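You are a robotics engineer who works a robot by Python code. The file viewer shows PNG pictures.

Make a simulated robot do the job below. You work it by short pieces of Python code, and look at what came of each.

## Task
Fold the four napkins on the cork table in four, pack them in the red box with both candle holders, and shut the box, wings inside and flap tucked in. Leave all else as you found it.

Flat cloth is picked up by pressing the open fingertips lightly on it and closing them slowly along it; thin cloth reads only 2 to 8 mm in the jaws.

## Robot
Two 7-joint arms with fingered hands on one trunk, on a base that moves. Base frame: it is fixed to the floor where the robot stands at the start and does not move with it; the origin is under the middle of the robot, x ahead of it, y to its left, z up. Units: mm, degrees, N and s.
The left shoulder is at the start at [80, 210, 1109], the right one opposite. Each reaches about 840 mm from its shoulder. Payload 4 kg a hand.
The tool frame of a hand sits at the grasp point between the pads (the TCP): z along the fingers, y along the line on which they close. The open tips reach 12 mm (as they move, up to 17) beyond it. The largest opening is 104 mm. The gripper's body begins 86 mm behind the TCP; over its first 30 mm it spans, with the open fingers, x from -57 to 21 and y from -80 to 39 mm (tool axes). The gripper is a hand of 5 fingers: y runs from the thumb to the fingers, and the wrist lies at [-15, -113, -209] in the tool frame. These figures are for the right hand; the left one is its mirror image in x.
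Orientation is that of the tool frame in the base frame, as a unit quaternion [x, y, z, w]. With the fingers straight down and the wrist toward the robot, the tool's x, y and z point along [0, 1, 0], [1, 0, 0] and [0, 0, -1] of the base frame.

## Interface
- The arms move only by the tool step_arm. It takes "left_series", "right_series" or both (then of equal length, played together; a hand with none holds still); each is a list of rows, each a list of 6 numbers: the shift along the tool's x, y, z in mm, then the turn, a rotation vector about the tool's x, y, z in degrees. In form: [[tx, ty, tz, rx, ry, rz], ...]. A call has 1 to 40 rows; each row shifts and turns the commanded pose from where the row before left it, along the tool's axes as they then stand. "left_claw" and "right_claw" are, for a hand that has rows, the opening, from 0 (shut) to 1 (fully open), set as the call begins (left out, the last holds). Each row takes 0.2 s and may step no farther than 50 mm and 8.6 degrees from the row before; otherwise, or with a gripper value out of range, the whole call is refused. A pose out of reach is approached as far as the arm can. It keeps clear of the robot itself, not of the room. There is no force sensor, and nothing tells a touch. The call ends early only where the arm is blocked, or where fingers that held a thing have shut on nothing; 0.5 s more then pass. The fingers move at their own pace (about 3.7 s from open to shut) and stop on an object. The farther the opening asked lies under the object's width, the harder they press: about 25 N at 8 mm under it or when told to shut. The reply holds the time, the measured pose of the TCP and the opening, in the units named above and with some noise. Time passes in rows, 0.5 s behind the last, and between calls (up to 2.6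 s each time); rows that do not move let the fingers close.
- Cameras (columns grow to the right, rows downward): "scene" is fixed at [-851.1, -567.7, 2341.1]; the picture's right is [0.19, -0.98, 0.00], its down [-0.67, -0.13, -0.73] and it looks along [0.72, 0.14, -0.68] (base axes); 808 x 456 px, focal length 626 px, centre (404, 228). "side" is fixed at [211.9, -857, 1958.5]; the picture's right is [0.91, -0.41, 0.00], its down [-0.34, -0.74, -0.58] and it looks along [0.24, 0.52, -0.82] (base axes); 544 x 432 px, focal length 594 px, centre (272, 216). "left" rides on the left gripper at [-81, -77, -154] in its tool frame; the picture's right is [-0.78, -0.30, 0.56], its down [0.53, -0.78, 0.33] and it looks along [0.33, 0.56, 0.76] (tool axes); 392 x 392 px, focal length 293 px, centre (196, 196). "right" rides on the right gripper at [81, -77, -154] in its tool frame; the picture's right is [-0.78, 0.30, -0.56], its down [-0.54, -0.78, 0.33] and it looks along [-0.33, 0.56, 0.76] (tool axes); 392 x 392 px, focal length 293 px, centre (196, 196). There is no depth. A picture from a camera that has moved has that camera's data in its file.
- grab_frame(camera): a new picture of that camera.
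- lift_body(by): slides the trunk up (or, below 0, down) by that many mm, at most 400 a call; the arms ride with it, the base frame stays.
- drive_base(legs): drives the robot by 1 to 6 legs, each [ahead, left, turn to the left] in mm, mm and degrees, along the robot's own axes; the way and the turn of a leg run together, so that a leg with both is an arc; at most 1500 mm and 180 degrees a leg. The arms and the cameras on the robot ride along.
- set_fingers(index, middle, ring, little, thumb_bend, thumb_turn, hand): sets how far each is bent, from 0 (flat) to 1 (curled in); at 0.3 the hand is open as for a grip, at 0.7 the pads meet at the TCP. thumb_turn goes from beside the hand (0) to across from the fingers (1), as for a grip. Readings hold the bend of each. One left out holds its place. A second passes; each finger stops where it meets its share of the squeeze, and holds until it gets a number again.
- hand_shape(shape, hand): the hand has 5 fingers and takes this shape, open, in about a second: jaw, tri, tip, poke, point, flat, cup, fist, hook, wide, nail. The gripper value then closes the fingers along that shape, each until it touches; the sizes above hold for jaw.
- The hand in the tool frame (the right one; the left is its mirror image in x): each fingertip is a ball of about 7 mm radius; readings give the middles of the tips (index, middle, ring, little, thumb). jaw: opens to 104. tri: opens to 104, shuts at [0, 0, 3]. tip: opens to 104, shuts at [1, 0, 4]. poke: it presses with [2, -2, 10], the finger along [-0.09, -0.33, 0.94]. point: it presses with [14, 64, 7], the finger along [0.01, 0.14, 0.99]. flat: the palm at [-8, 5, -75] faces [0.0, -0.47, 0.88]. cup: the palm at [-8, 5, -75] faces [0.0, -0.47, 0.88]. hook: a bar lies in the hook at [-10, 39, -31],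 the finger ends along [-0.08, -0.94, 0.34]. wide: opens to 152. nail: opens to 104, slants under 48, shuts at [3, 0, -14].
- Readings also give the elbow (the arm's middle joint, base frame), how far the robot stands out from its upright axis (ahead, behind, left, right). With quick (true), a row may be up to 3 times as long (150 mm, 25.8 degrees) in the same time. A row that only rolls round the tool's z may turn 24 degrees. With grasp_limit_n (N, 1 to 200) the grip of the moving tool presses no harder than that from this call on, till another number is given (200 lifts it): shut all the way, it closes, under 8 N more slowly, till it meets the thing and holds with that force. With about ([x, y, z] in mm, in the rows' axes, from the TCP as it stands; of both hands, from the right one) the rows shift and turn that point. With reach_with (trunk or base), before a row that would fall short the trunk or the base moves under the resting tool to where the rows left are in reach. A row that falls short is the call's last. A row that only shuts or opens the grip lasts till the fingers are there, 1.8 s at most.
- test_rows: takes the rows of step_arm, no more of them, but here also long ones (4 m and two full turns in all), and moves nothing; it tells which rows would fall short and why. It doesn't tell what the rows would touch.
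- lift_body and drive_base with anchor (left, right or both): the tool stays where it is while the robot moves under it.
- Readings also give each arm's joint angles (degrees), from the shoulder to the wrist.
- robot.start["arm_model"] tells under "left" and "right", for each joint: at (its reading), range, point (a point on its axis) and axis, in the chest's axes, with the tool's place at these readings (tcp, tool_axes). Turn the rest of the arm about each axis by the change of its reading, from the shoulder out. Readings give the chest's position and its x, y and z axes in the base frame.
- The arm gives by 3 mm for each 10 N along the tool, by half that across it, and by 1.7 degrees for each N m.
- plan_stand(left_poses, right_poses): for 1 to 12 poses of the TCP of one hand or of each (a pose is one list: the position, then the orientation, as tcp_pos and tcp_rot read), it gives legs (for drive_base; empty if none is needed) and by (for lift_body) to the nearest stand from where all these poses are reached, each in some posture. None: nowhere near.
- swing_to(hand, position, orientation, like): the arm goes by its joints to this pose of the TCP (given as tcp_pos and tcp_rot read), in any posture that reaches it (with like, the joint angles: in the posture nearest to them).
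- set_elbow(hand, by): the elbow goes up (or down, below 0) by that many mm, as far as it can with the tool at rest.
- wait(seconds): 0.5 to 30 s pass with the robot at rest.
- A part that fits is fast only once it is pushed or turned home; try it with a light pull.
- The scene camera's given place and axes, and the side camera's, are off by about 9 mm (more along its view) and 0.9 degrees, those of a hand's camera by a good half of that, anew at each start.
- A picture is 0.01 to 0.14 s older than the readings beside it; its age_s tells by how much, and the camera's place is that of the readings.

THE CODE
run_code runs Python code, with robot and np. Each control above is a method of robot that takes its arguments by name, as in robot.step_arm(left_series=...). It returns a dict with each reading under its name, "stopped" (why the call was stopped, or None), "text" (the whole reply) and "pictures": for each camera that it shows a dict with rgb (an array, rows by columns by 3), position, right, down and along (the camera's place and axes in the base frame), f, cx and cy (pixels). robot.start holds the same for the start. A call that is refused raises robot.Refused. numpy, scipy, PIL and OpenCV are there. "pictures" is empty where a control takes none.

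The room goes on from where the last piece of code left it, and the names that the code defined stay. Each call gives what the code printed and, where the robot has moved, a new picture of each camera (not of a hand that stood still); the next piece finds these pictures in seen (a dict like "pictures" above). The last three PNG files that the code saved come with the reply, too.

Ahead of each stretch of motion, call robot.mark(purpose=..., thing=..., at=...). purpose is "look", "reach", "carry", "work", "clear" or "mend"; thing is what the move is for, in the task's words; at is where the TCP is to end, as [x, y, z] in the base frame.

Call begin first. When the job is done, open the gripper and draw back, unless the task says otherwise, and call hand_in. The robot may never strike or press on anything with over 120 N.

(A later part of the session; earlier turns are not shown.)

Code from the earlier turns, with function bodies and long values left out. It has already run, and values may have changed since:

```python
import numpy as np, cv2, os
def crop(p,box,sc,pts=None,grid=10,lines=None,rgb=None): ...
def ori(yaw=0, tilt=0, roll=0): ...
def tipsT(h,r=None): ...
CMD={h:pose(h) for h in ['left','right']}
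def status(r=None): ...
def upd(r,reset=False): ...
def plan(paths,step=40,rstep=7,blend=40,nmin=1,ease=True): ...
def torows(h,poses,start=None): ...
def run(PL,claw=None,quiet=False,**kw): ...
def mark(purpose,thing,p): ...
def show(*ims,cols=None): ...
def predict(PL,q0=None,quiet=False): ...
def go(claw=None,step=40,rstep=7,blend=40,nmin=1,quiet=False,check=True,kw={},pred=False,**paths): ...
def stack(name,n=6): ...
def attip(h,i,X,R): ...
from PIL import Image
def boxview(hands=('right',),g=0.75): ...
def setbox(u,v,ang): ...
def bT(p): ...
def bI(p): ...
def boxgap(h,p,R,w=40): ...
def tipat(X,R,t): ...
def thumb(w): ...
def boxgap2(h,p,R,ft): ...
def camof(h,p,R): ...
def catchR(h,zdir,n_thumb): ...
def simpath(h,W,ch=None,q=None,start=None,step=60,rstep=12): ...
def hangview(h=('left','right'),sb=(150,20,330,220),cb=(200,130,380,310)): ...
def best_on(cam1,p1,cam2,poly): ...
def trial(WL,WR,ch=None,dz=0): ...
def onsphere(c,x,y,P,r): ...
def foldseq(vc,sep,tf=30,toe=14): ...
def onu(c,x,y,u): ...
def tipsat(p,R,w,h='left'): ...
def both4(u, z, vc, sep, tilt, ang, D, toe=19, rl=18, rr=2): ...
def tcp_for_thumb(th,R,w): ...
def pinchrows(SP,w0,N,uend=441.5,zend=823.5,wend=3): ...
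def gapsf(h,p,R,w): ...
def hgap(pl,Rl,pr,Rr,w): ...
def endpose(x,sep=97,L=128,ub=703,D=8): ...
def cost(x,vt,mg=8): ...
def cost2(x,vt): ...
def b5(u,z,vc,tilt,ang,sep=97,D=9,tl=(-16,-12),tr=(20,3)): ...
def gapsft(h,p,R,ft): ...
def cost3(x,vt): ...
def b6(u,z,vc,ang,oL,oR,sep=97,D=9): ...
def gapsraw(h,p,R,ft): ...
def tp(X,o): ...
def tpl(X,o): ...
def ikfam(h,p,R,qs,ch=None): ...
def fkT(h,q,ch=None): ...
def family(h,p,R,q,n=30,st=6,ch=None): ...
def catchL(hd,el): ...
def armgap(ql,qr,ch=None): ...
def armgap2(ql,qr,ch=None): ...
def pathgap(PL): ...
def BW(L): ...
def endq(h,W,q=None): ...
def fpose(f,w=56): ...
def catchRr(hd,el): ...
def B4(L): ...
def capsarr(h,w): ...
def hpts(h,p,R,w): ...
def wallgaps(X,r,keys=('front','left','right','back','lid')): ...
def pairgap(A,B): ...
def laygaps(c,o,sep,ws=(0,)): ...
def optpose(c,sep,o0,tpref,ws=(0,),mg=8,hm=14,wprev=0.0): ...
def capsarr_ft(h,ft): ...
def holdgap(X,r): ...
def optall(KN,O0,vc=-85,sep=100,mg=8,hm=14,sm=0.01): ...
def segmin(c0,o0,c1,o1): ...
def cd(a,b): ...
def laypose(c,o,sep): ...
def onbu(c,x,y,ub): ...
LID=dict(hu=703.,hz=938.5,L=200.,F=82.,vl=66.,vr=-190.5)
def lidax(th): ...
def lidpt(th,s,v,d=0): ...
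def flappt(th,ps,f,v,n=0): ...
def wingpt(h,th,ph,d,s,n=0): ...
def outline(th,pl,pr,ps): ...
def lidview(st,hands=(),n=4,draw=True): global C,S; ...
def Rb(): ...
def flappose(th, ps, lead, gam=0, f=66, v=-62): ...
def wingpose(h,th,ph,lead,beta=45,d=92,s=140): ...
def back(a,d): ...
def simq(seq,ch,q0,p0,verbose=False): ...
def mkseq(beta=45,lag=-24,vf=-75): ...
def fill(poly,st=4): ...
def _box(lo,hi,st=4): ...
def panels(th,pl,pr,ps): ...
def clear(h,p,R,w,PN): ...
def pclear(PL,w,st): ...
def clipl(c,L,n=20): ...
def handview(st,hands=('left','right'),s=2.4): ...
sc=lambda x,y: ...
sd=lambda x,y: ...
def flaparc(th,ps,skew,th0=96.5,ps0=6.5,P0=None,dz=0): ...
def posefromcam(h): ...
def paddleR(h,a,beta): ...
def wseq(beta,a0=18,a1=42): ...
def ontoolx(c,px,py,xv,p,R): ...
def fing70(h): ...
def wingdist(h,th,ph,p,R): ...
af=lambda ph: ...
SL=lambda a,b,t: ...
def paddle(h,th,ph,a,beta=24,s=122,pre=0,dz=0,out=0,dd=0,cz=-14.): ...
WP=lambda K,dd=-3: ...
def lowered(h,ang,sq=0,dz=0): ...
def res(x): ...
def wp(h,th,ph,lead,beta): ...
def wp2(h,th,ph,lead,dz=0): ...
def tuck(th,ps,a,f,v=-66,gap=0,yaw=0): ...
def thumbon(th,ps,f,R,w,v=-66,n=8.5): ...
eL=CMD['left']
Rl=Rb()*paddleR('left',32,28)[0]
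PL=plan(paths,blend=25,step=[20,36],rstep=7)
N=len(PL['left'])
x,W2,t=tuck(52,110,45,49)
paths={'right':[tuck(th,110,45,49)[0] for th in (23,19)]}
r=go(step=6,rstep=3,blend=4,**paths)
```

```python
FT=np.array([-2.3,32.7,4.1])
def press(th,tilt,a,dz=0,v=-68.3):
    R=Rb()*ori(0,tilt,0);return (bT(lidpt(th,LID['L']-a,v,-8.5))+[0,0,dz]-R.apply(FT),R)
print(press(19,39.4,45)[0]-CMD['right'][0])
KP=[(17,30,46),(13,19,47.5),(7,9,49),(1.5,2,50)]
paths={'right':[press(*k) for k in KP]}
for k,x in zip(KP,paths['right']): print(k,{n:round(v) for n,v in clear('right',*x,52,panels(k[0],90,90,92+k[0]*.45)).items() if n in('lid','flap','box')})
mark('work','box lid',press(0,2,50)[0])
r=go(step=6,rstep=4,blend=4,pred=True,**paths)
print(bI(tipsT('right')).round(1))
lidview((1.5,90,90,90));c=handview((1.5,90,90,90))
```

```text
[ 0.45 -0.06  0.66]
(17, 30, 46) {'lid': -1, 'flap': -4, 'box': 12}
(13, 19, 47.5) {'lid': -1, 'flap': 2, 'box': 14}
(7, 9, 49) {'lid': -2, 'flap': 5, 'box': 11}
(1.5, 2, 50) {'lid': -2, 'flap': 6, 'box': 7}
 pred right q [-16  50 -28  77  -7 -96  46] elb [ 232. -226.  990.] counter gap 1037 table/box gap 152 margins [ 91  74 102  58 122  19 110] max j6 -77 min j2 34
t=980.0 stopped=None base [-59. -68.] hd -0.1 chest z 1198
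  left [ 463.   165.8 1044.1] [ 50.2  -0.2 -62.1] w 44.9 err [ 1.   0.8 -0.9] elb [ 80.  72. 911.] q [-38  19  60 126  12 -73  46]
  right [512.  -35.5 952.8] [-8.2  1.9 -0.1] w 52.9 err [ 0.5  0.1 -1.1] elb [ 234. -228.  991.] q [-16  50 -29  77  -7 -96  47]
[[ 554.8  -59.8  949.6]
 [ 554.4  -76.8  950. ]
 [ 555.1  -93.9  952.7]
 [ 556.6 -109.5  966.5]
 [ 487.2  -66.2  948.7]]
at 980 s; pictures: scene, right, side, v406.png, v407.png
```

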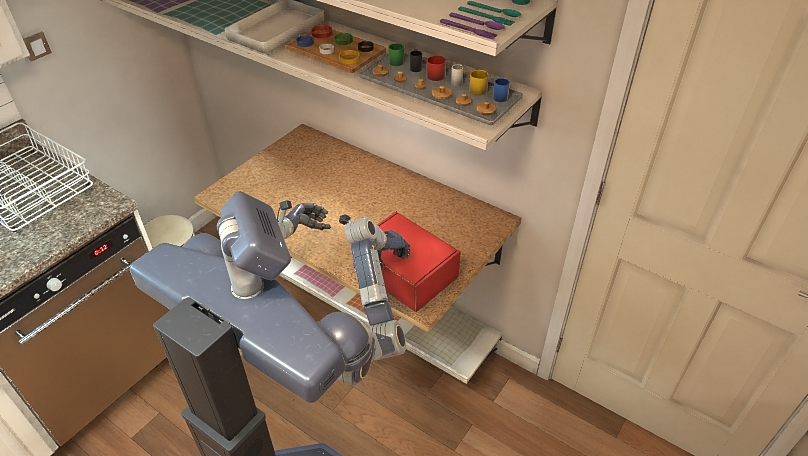

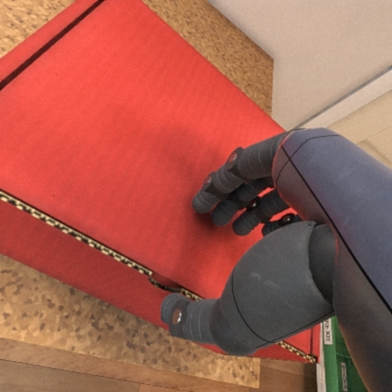

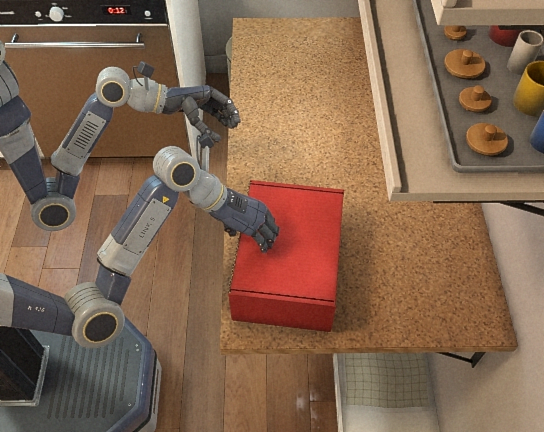

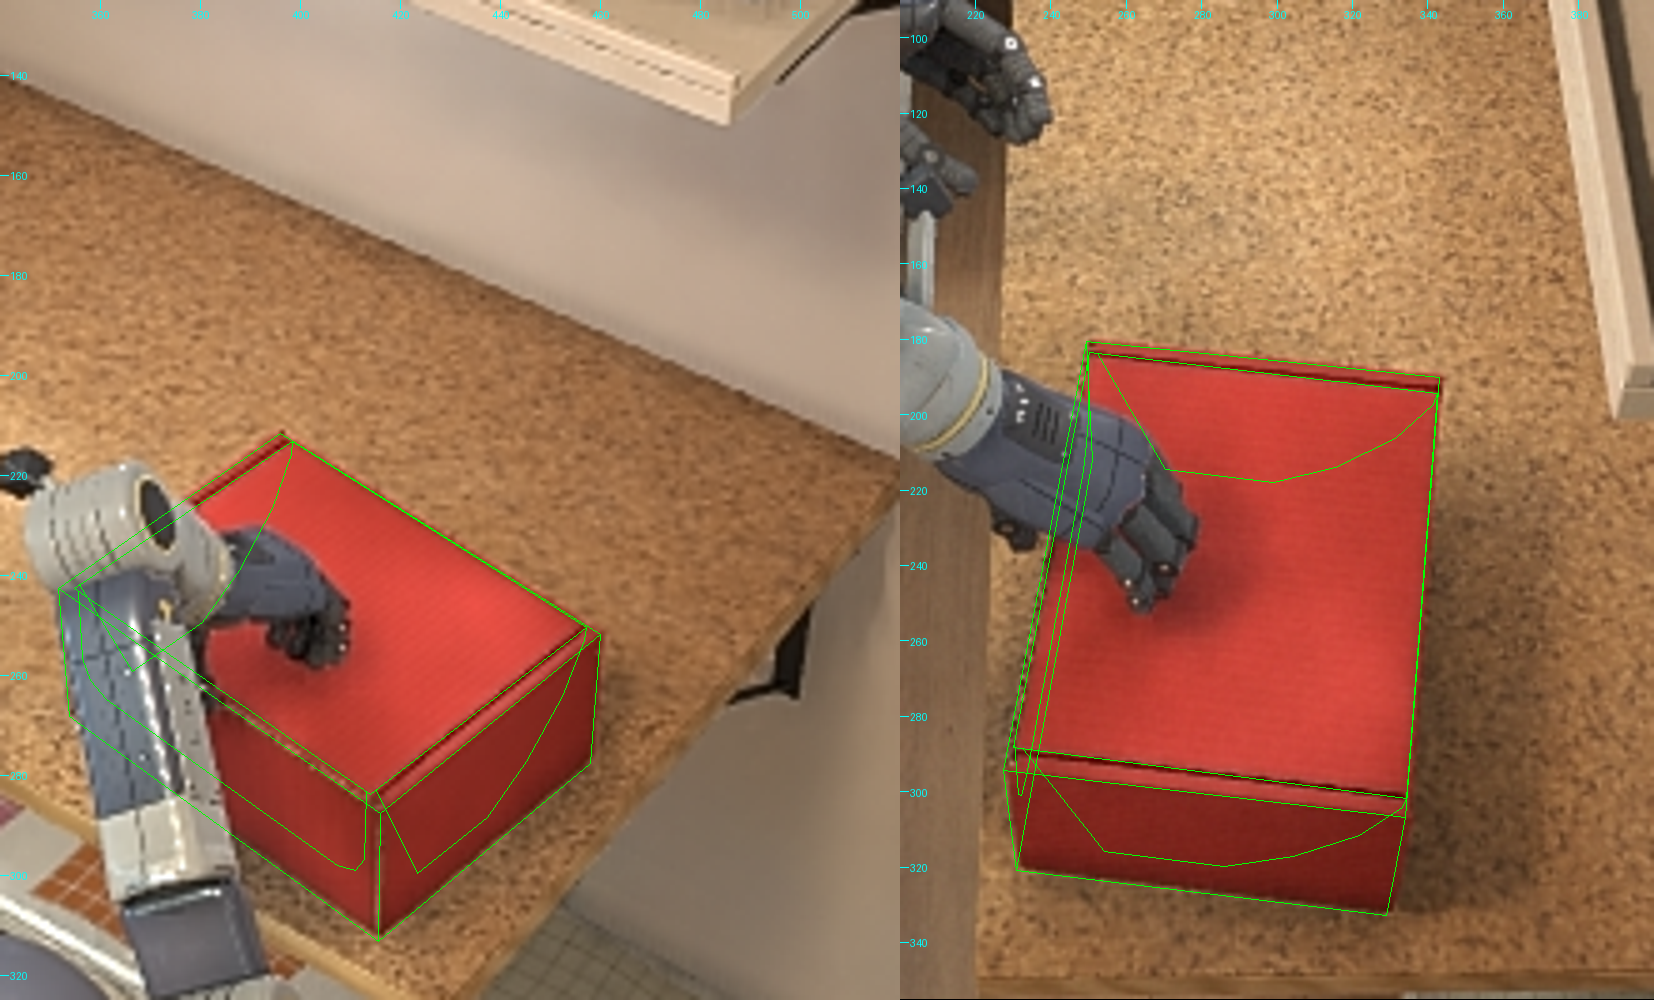

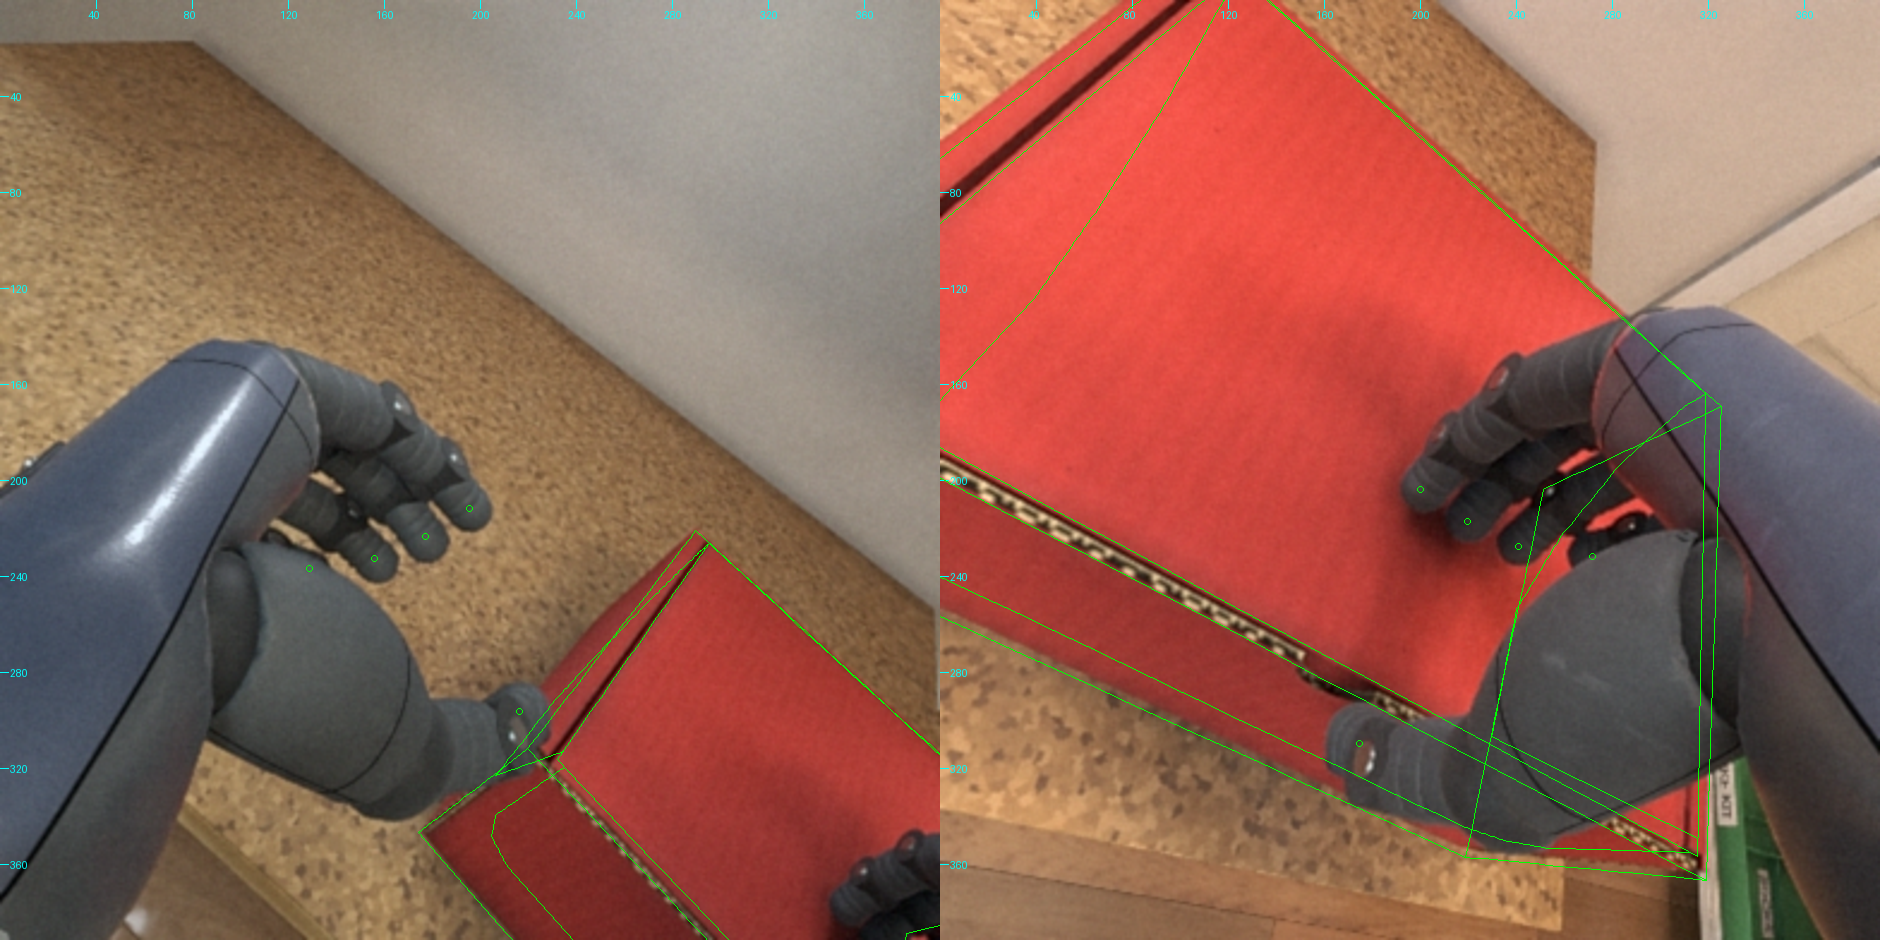

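```python
p_,R_=CMD['right']
r=run({'right':[(p_+[0,0,-2],R_),(p_+[0,0,-4],R_),(p_+[0,0,-4],R_)]})
print(bI(tipsT('right')).round(1))
c={h:stack(h,3) for h in CMD}
show(crop(c['left'],(190,200,392,392),4.6,grid=20),crop(c['right'],(0,150,260,392),3.65,grid=20))
```

```text
t=980.7 stopped=None base [-59. -68.] hd -0.1 chest z 1198
  left [ 463.   165.7 1044.1] [ 50.2  -0.2 -62.1] w 44.9 err [ 1.   0.7 -0.9] elb [ 80.  72. 911.] q [-38  19  60 126  12 -73  46]
  right [512.1 -35.4 949.3] [-8.2  2.1 -0.2] w 52.7 err [ 0.6  0.2 -0.6] elb [ 232. -229.  989.] q [-16  49 -29  77  -7 -96  47]
[[ 554.9  -59.7  946.2]
 [ 554.1  -75.6  945.7]
 [ 555.2  -93.8  949.4]
 [ 556.6 -109.4  963.2]
 [ 487.3  -66.1  945.1]]
at 981 s; pictures: scene, right, side, v408.png
```

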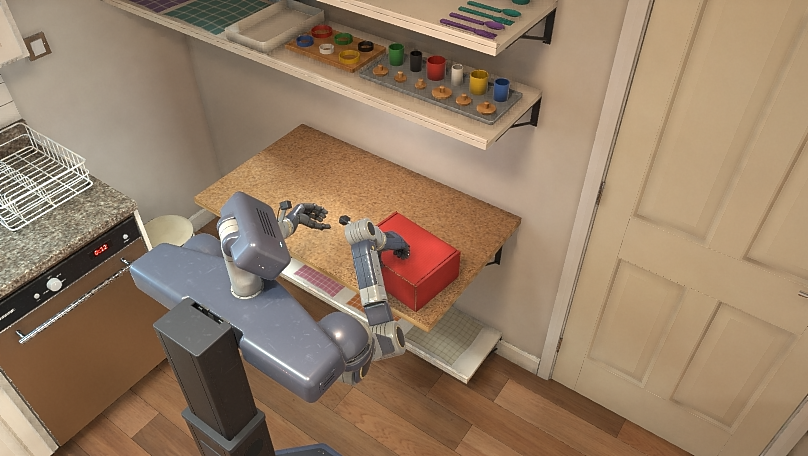

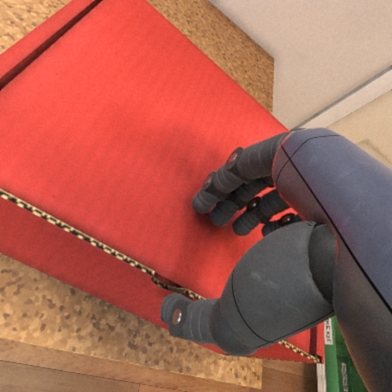

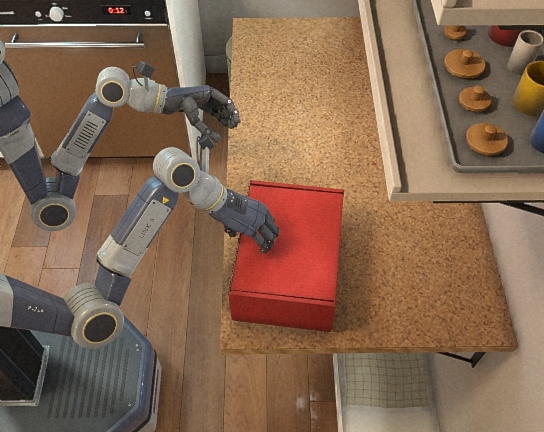

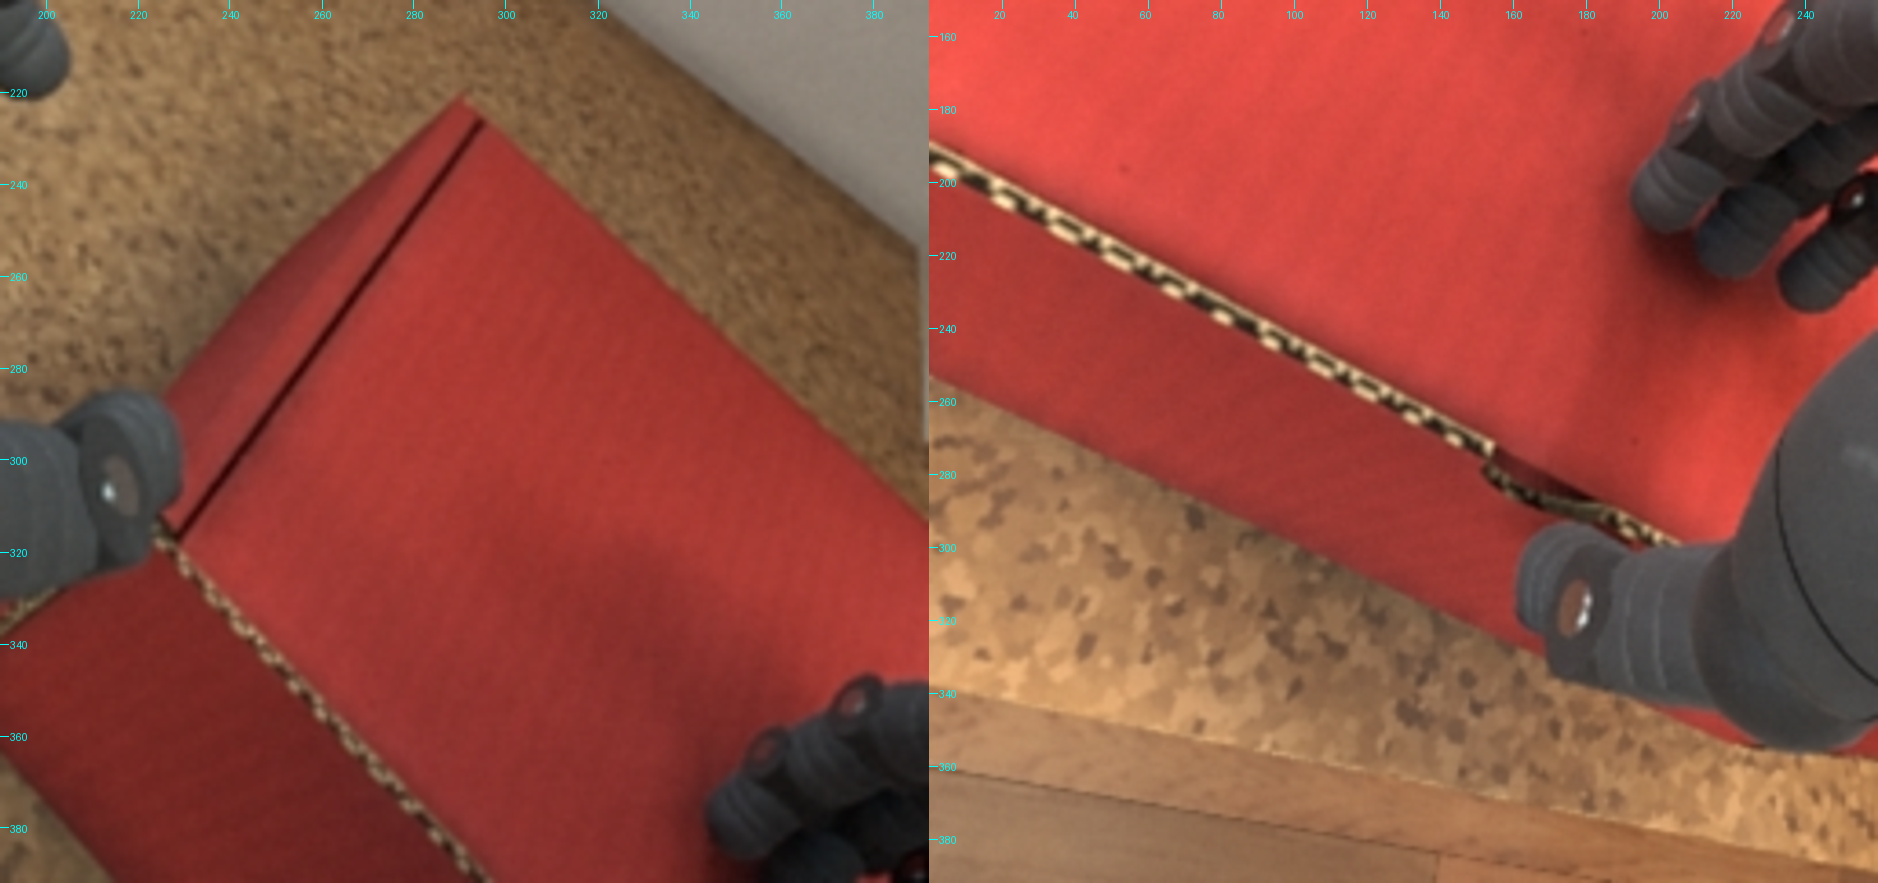

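```python
p_,R_=CMD['right']
tg=(p_+[-8,-6,52],ori(-6,10,0))
mark('clear','box lid',tg[0])
r=go(right=[(p_+[0,0,14],R_),tg],step=[6,16],blend=8)
c={h:stack(h,3) for h in CMD}
show(crop(c['left'],(190,200,392,392),4.6,grid=20),crop(c['right'],(0,0,392,392),2.25,grid=40))
lidview((0,90,90,90))
```

```text
t=982.5 stopped=None base [-59. -68.] hd -0.1 chest z 1198
  left [ 463.1  165.9 1044. ] [ 50.2  -0.2 -62.1] w 44.9 err [ 1.1  0.9 -1. ] elb [ 80.  72. 911.] q [-38  19  60 126  12 -73  46]
  right [ 504.1  -41.1 1000.9] [-6.  10.  -0.2] w 52.7 err [ 0.6  0.5 -1. ] elb [ 235. -233.  991.] q [-15  50 -31  87 -11 -98  45]
at 983 s; pictures: scene, right, side, v409.png, v410.png
```

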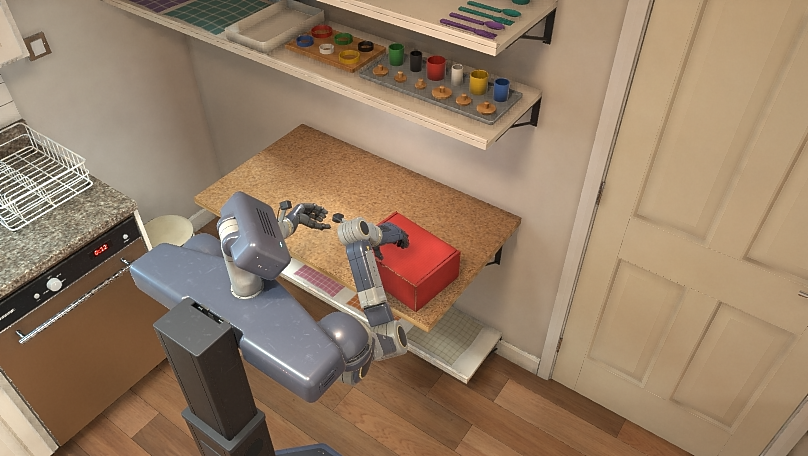

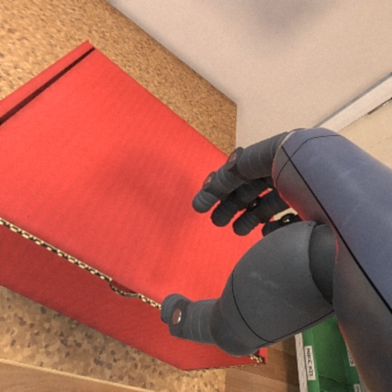

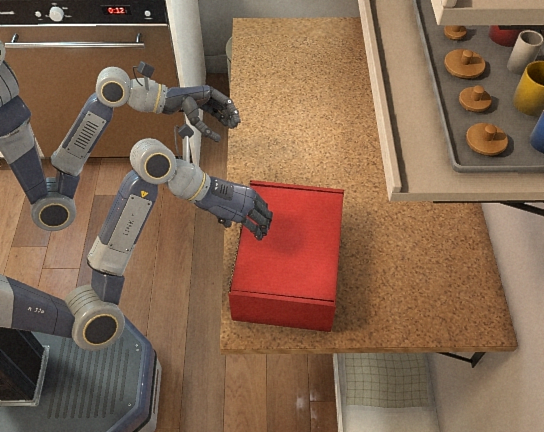

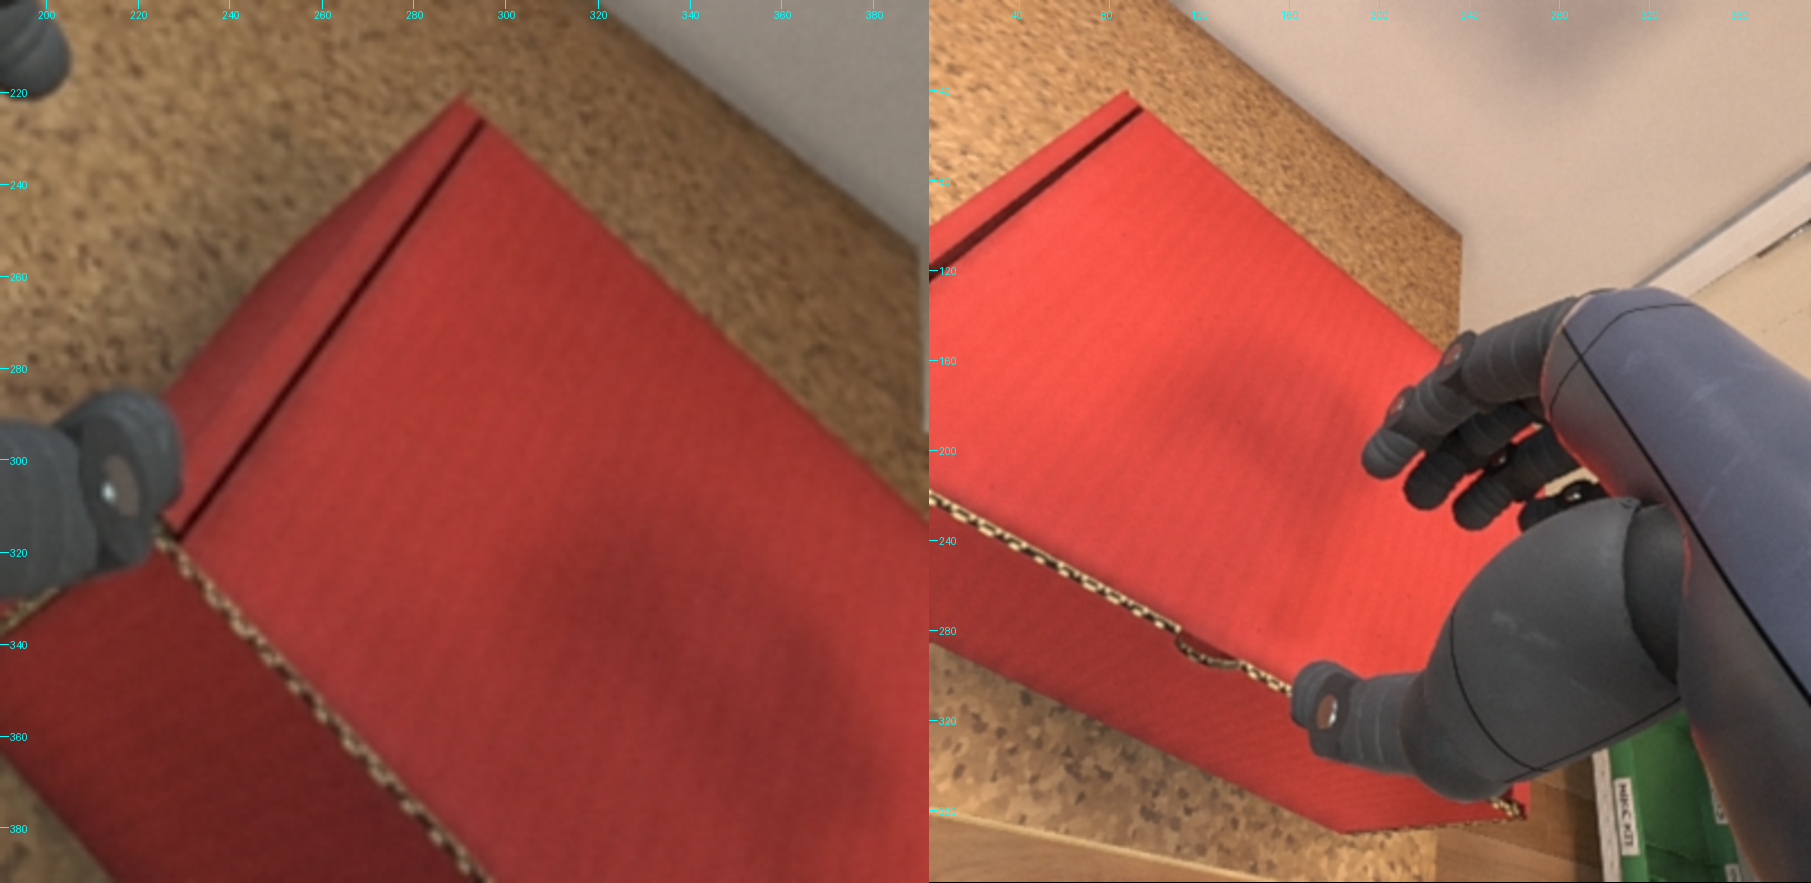

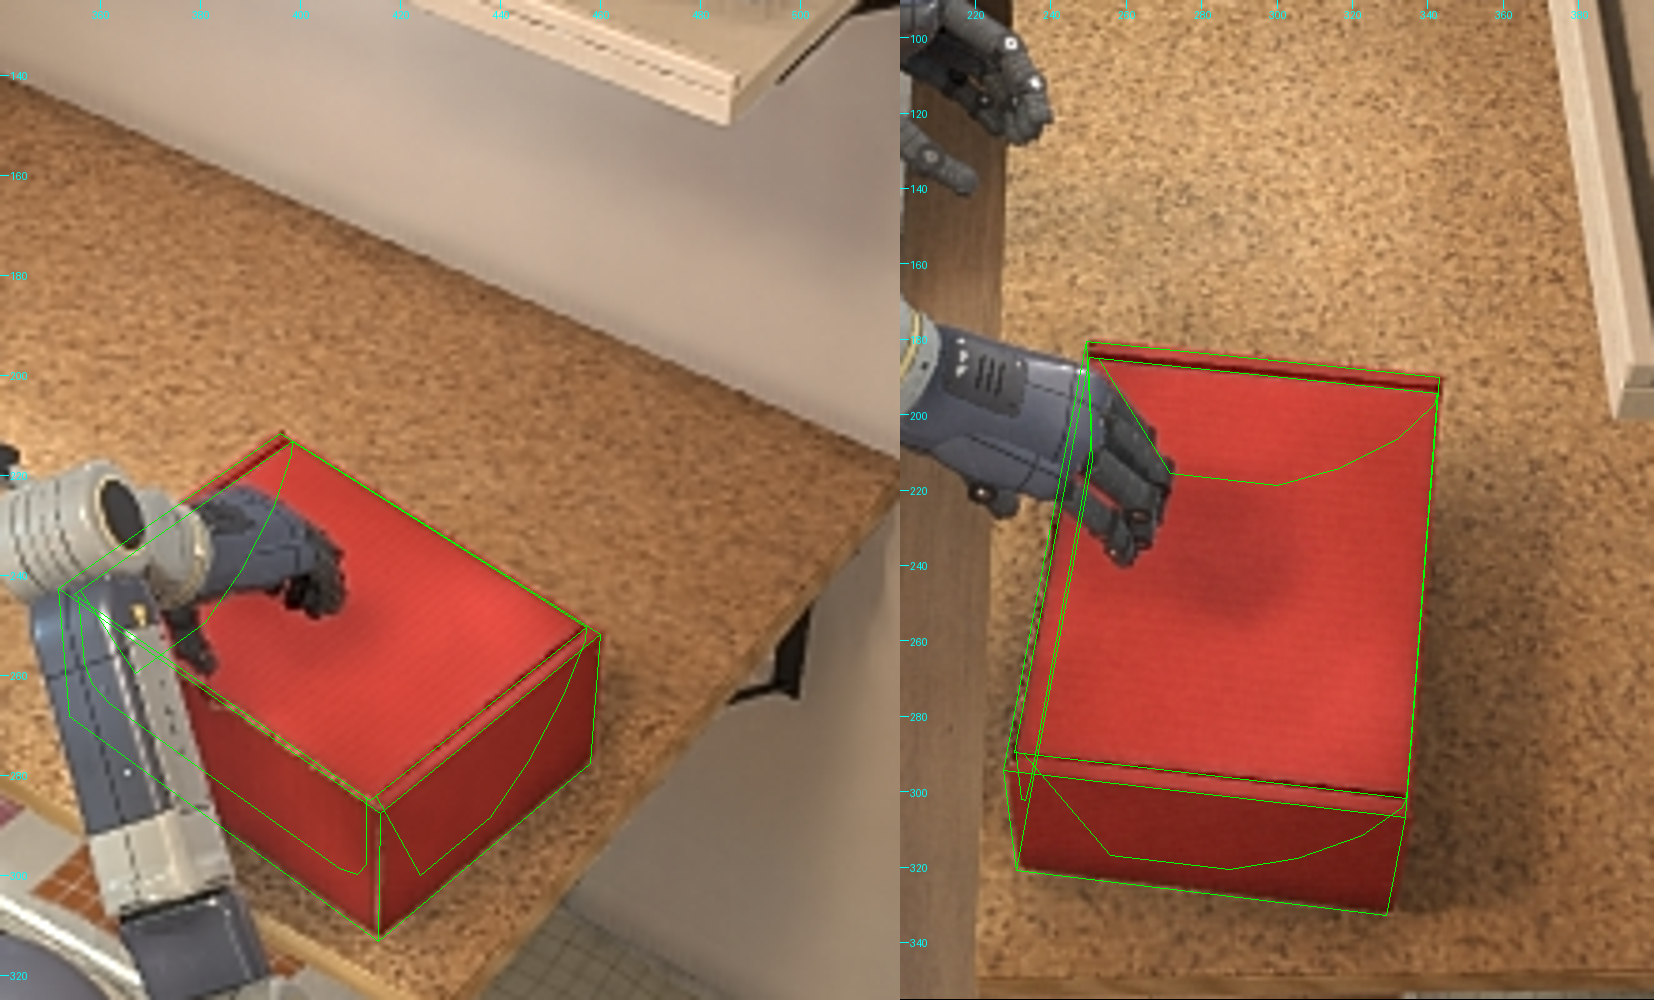

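```python
paths=dict(right=[((420,-230,1075),ori(6,34,8))],left=[((455,215,1070),CMD['left'][1])])
PL=plan(paths,step=30);pclear(PL,dict(left=104,right=104),(0,90,90,90));pathgap(PL)
mark('clear','red box',paths['right'][0][0])
r=go(claw={'left':1,'right':1},step=30,pred=True,**paths)
r=upd(robot.wait(seconds=4));status()
S=stack('side',4);C=stack('scene',4)
s0=robot.start['pictures']
show(Image.fromarray(s0['scene']['rgb']).resize((1212,684)),Image.fromarray(s0['side']['rgb']).resize((768,610)),Image.fromarray(C['rgb']).resize((1212,684)),Image.fromarray(S['rgb']).resize((768,610)),cols=2)
show(crop(C,(340,195,480,325),7,grid=20),crop(S,(210,165,365,345),5.05,grid=20))
```

```text
right {'lid': (63, 0), 'flap': (63, 0), 'wL': (151, 0), 'wR': (96, 3), 'box': (61, 0), 'shelf': (295, 0), 'table': (163, 0)} 9
left {'lid': (129, 0), 'flap': (130, 0), 'wL': (133, 0), 'wR': (293, 0), 'box': (128, 0), 'shelf': (319, 8), 'table': (188, 0)} 9
[107, 129, 160, 195, 229, 247, 254, 259, 261] worst pair (9, 9)
 pred right q [ 23  19 -23 135  11 -81  11] elb [  92. -315.  909.] counter gap 1053 table/box gap 153 margins [ 84  76 115  12 153  17 129] max j6 -81 min j2 19
 pred left q [-23  30  58 125  16 -86  35] elb [144.  72. 932.] counter gap 736 table/box gap 234 margins [ 70  86  87  21 148  29 127] max j6 -74 min j2 20
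t=985.2 stopped=None base [-59. -68.] hd -0.1 chest z 1198
  left [ 455.3  215.3 1069.3] [ 50.2  -0.2 -62.1] w 103.7 err [ 0.3  0.3 -0.7] elb [142.  71. 931.] q [-22  29  58 125  17 -86  35]
  right [ 420.5 -229.2 1074. ] [ 6.2 33.7  8. ] w 97.4 err [ 0.5  0.8 -1. ] elb [  94. -317.  908.] q [ 22  19 -23 135  11 -81  11]
t=989.2 stopped=None base [-59. -68.] hd -0.1 chest z 1198
  left [ 455.4  215.5 1069.3] [ 50.4  -0.3 -62.2] w 103.7 err [ 0.4  0.5 -0.7] elb [142.  71. 931.] q [-22  29  58 125  17 -86  35]
  right [ 420.6 -229.2 1074. ] [ 6.2 33.7  8. ] w 97.4 err [ 0.6  0.8 -1. ] elb [  94. -317.  908.] q [ 22  19 -23 135  11 -81  11]
at 989 s; pictures: scene, right, left, side, v411.png, v412.png
```

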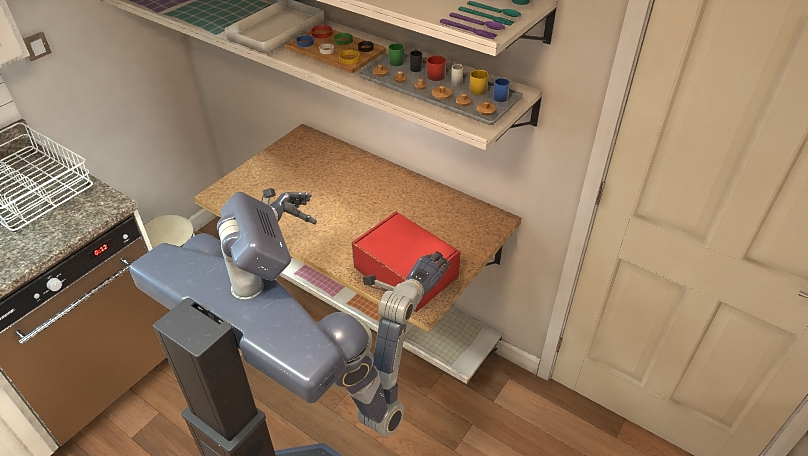

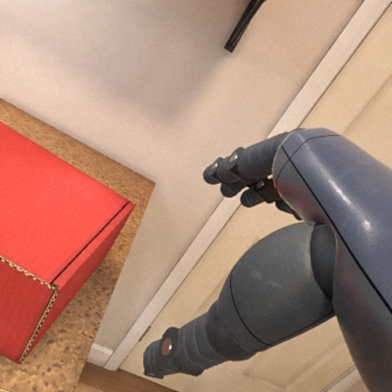

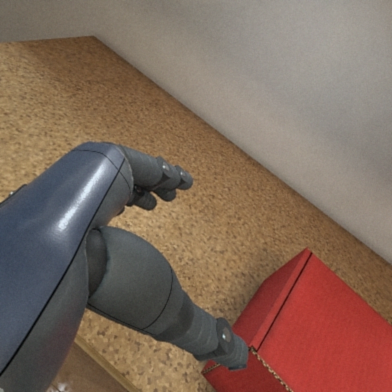

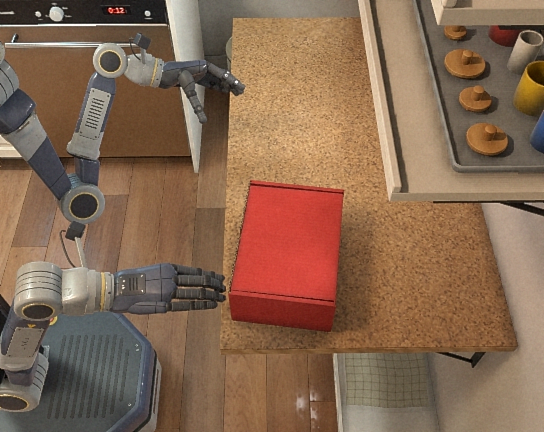

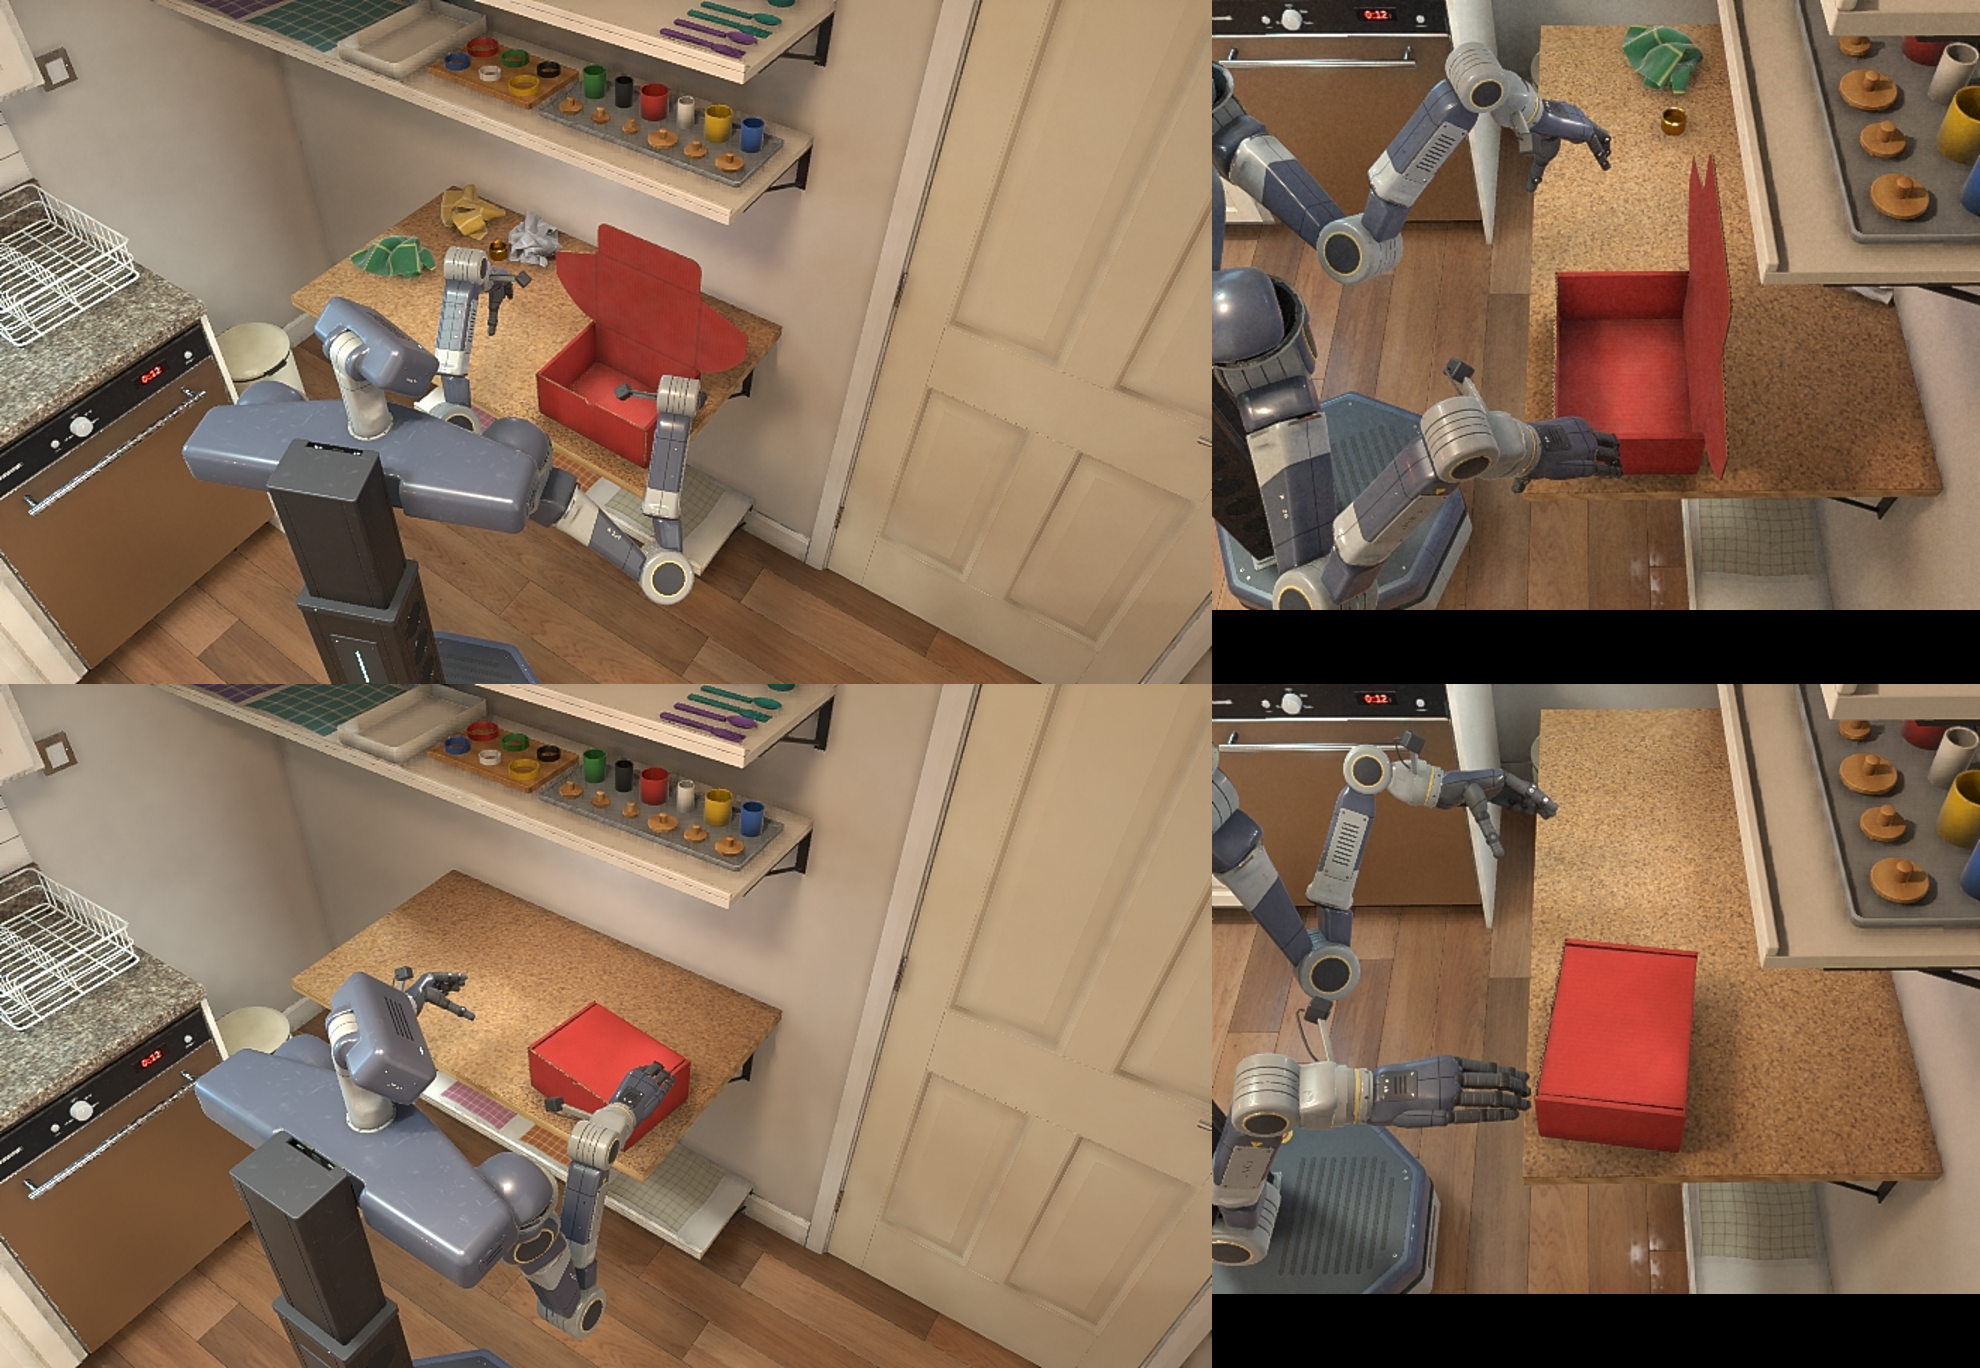

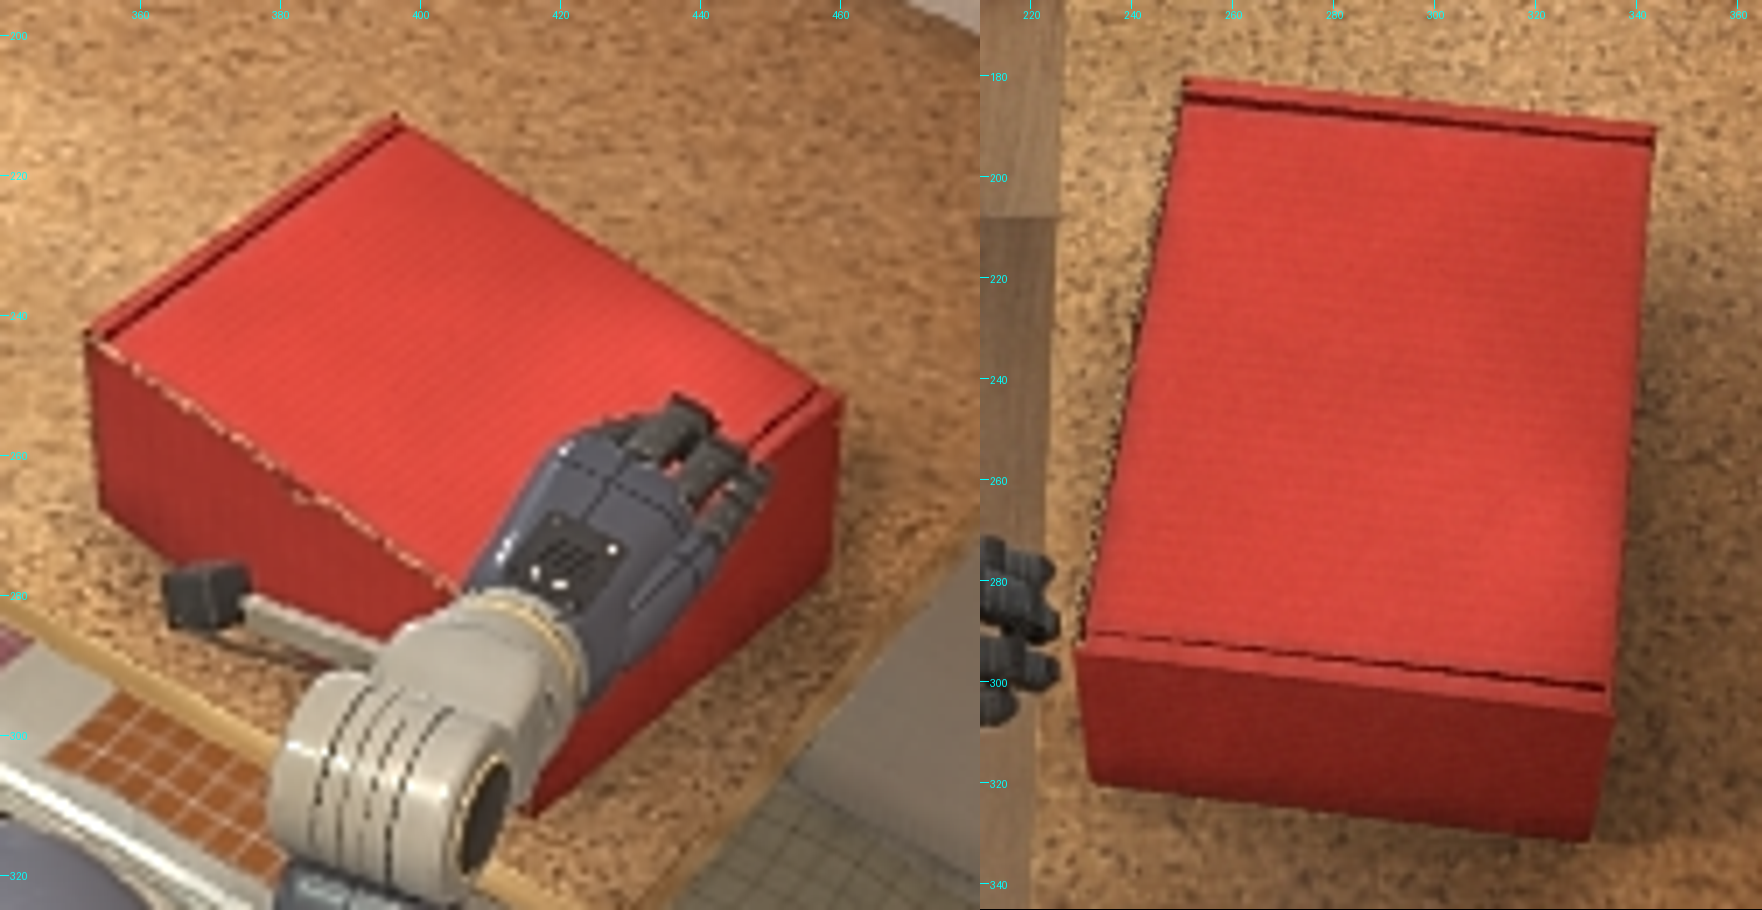

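Request:
hand_in()

```text
Handed in.
```

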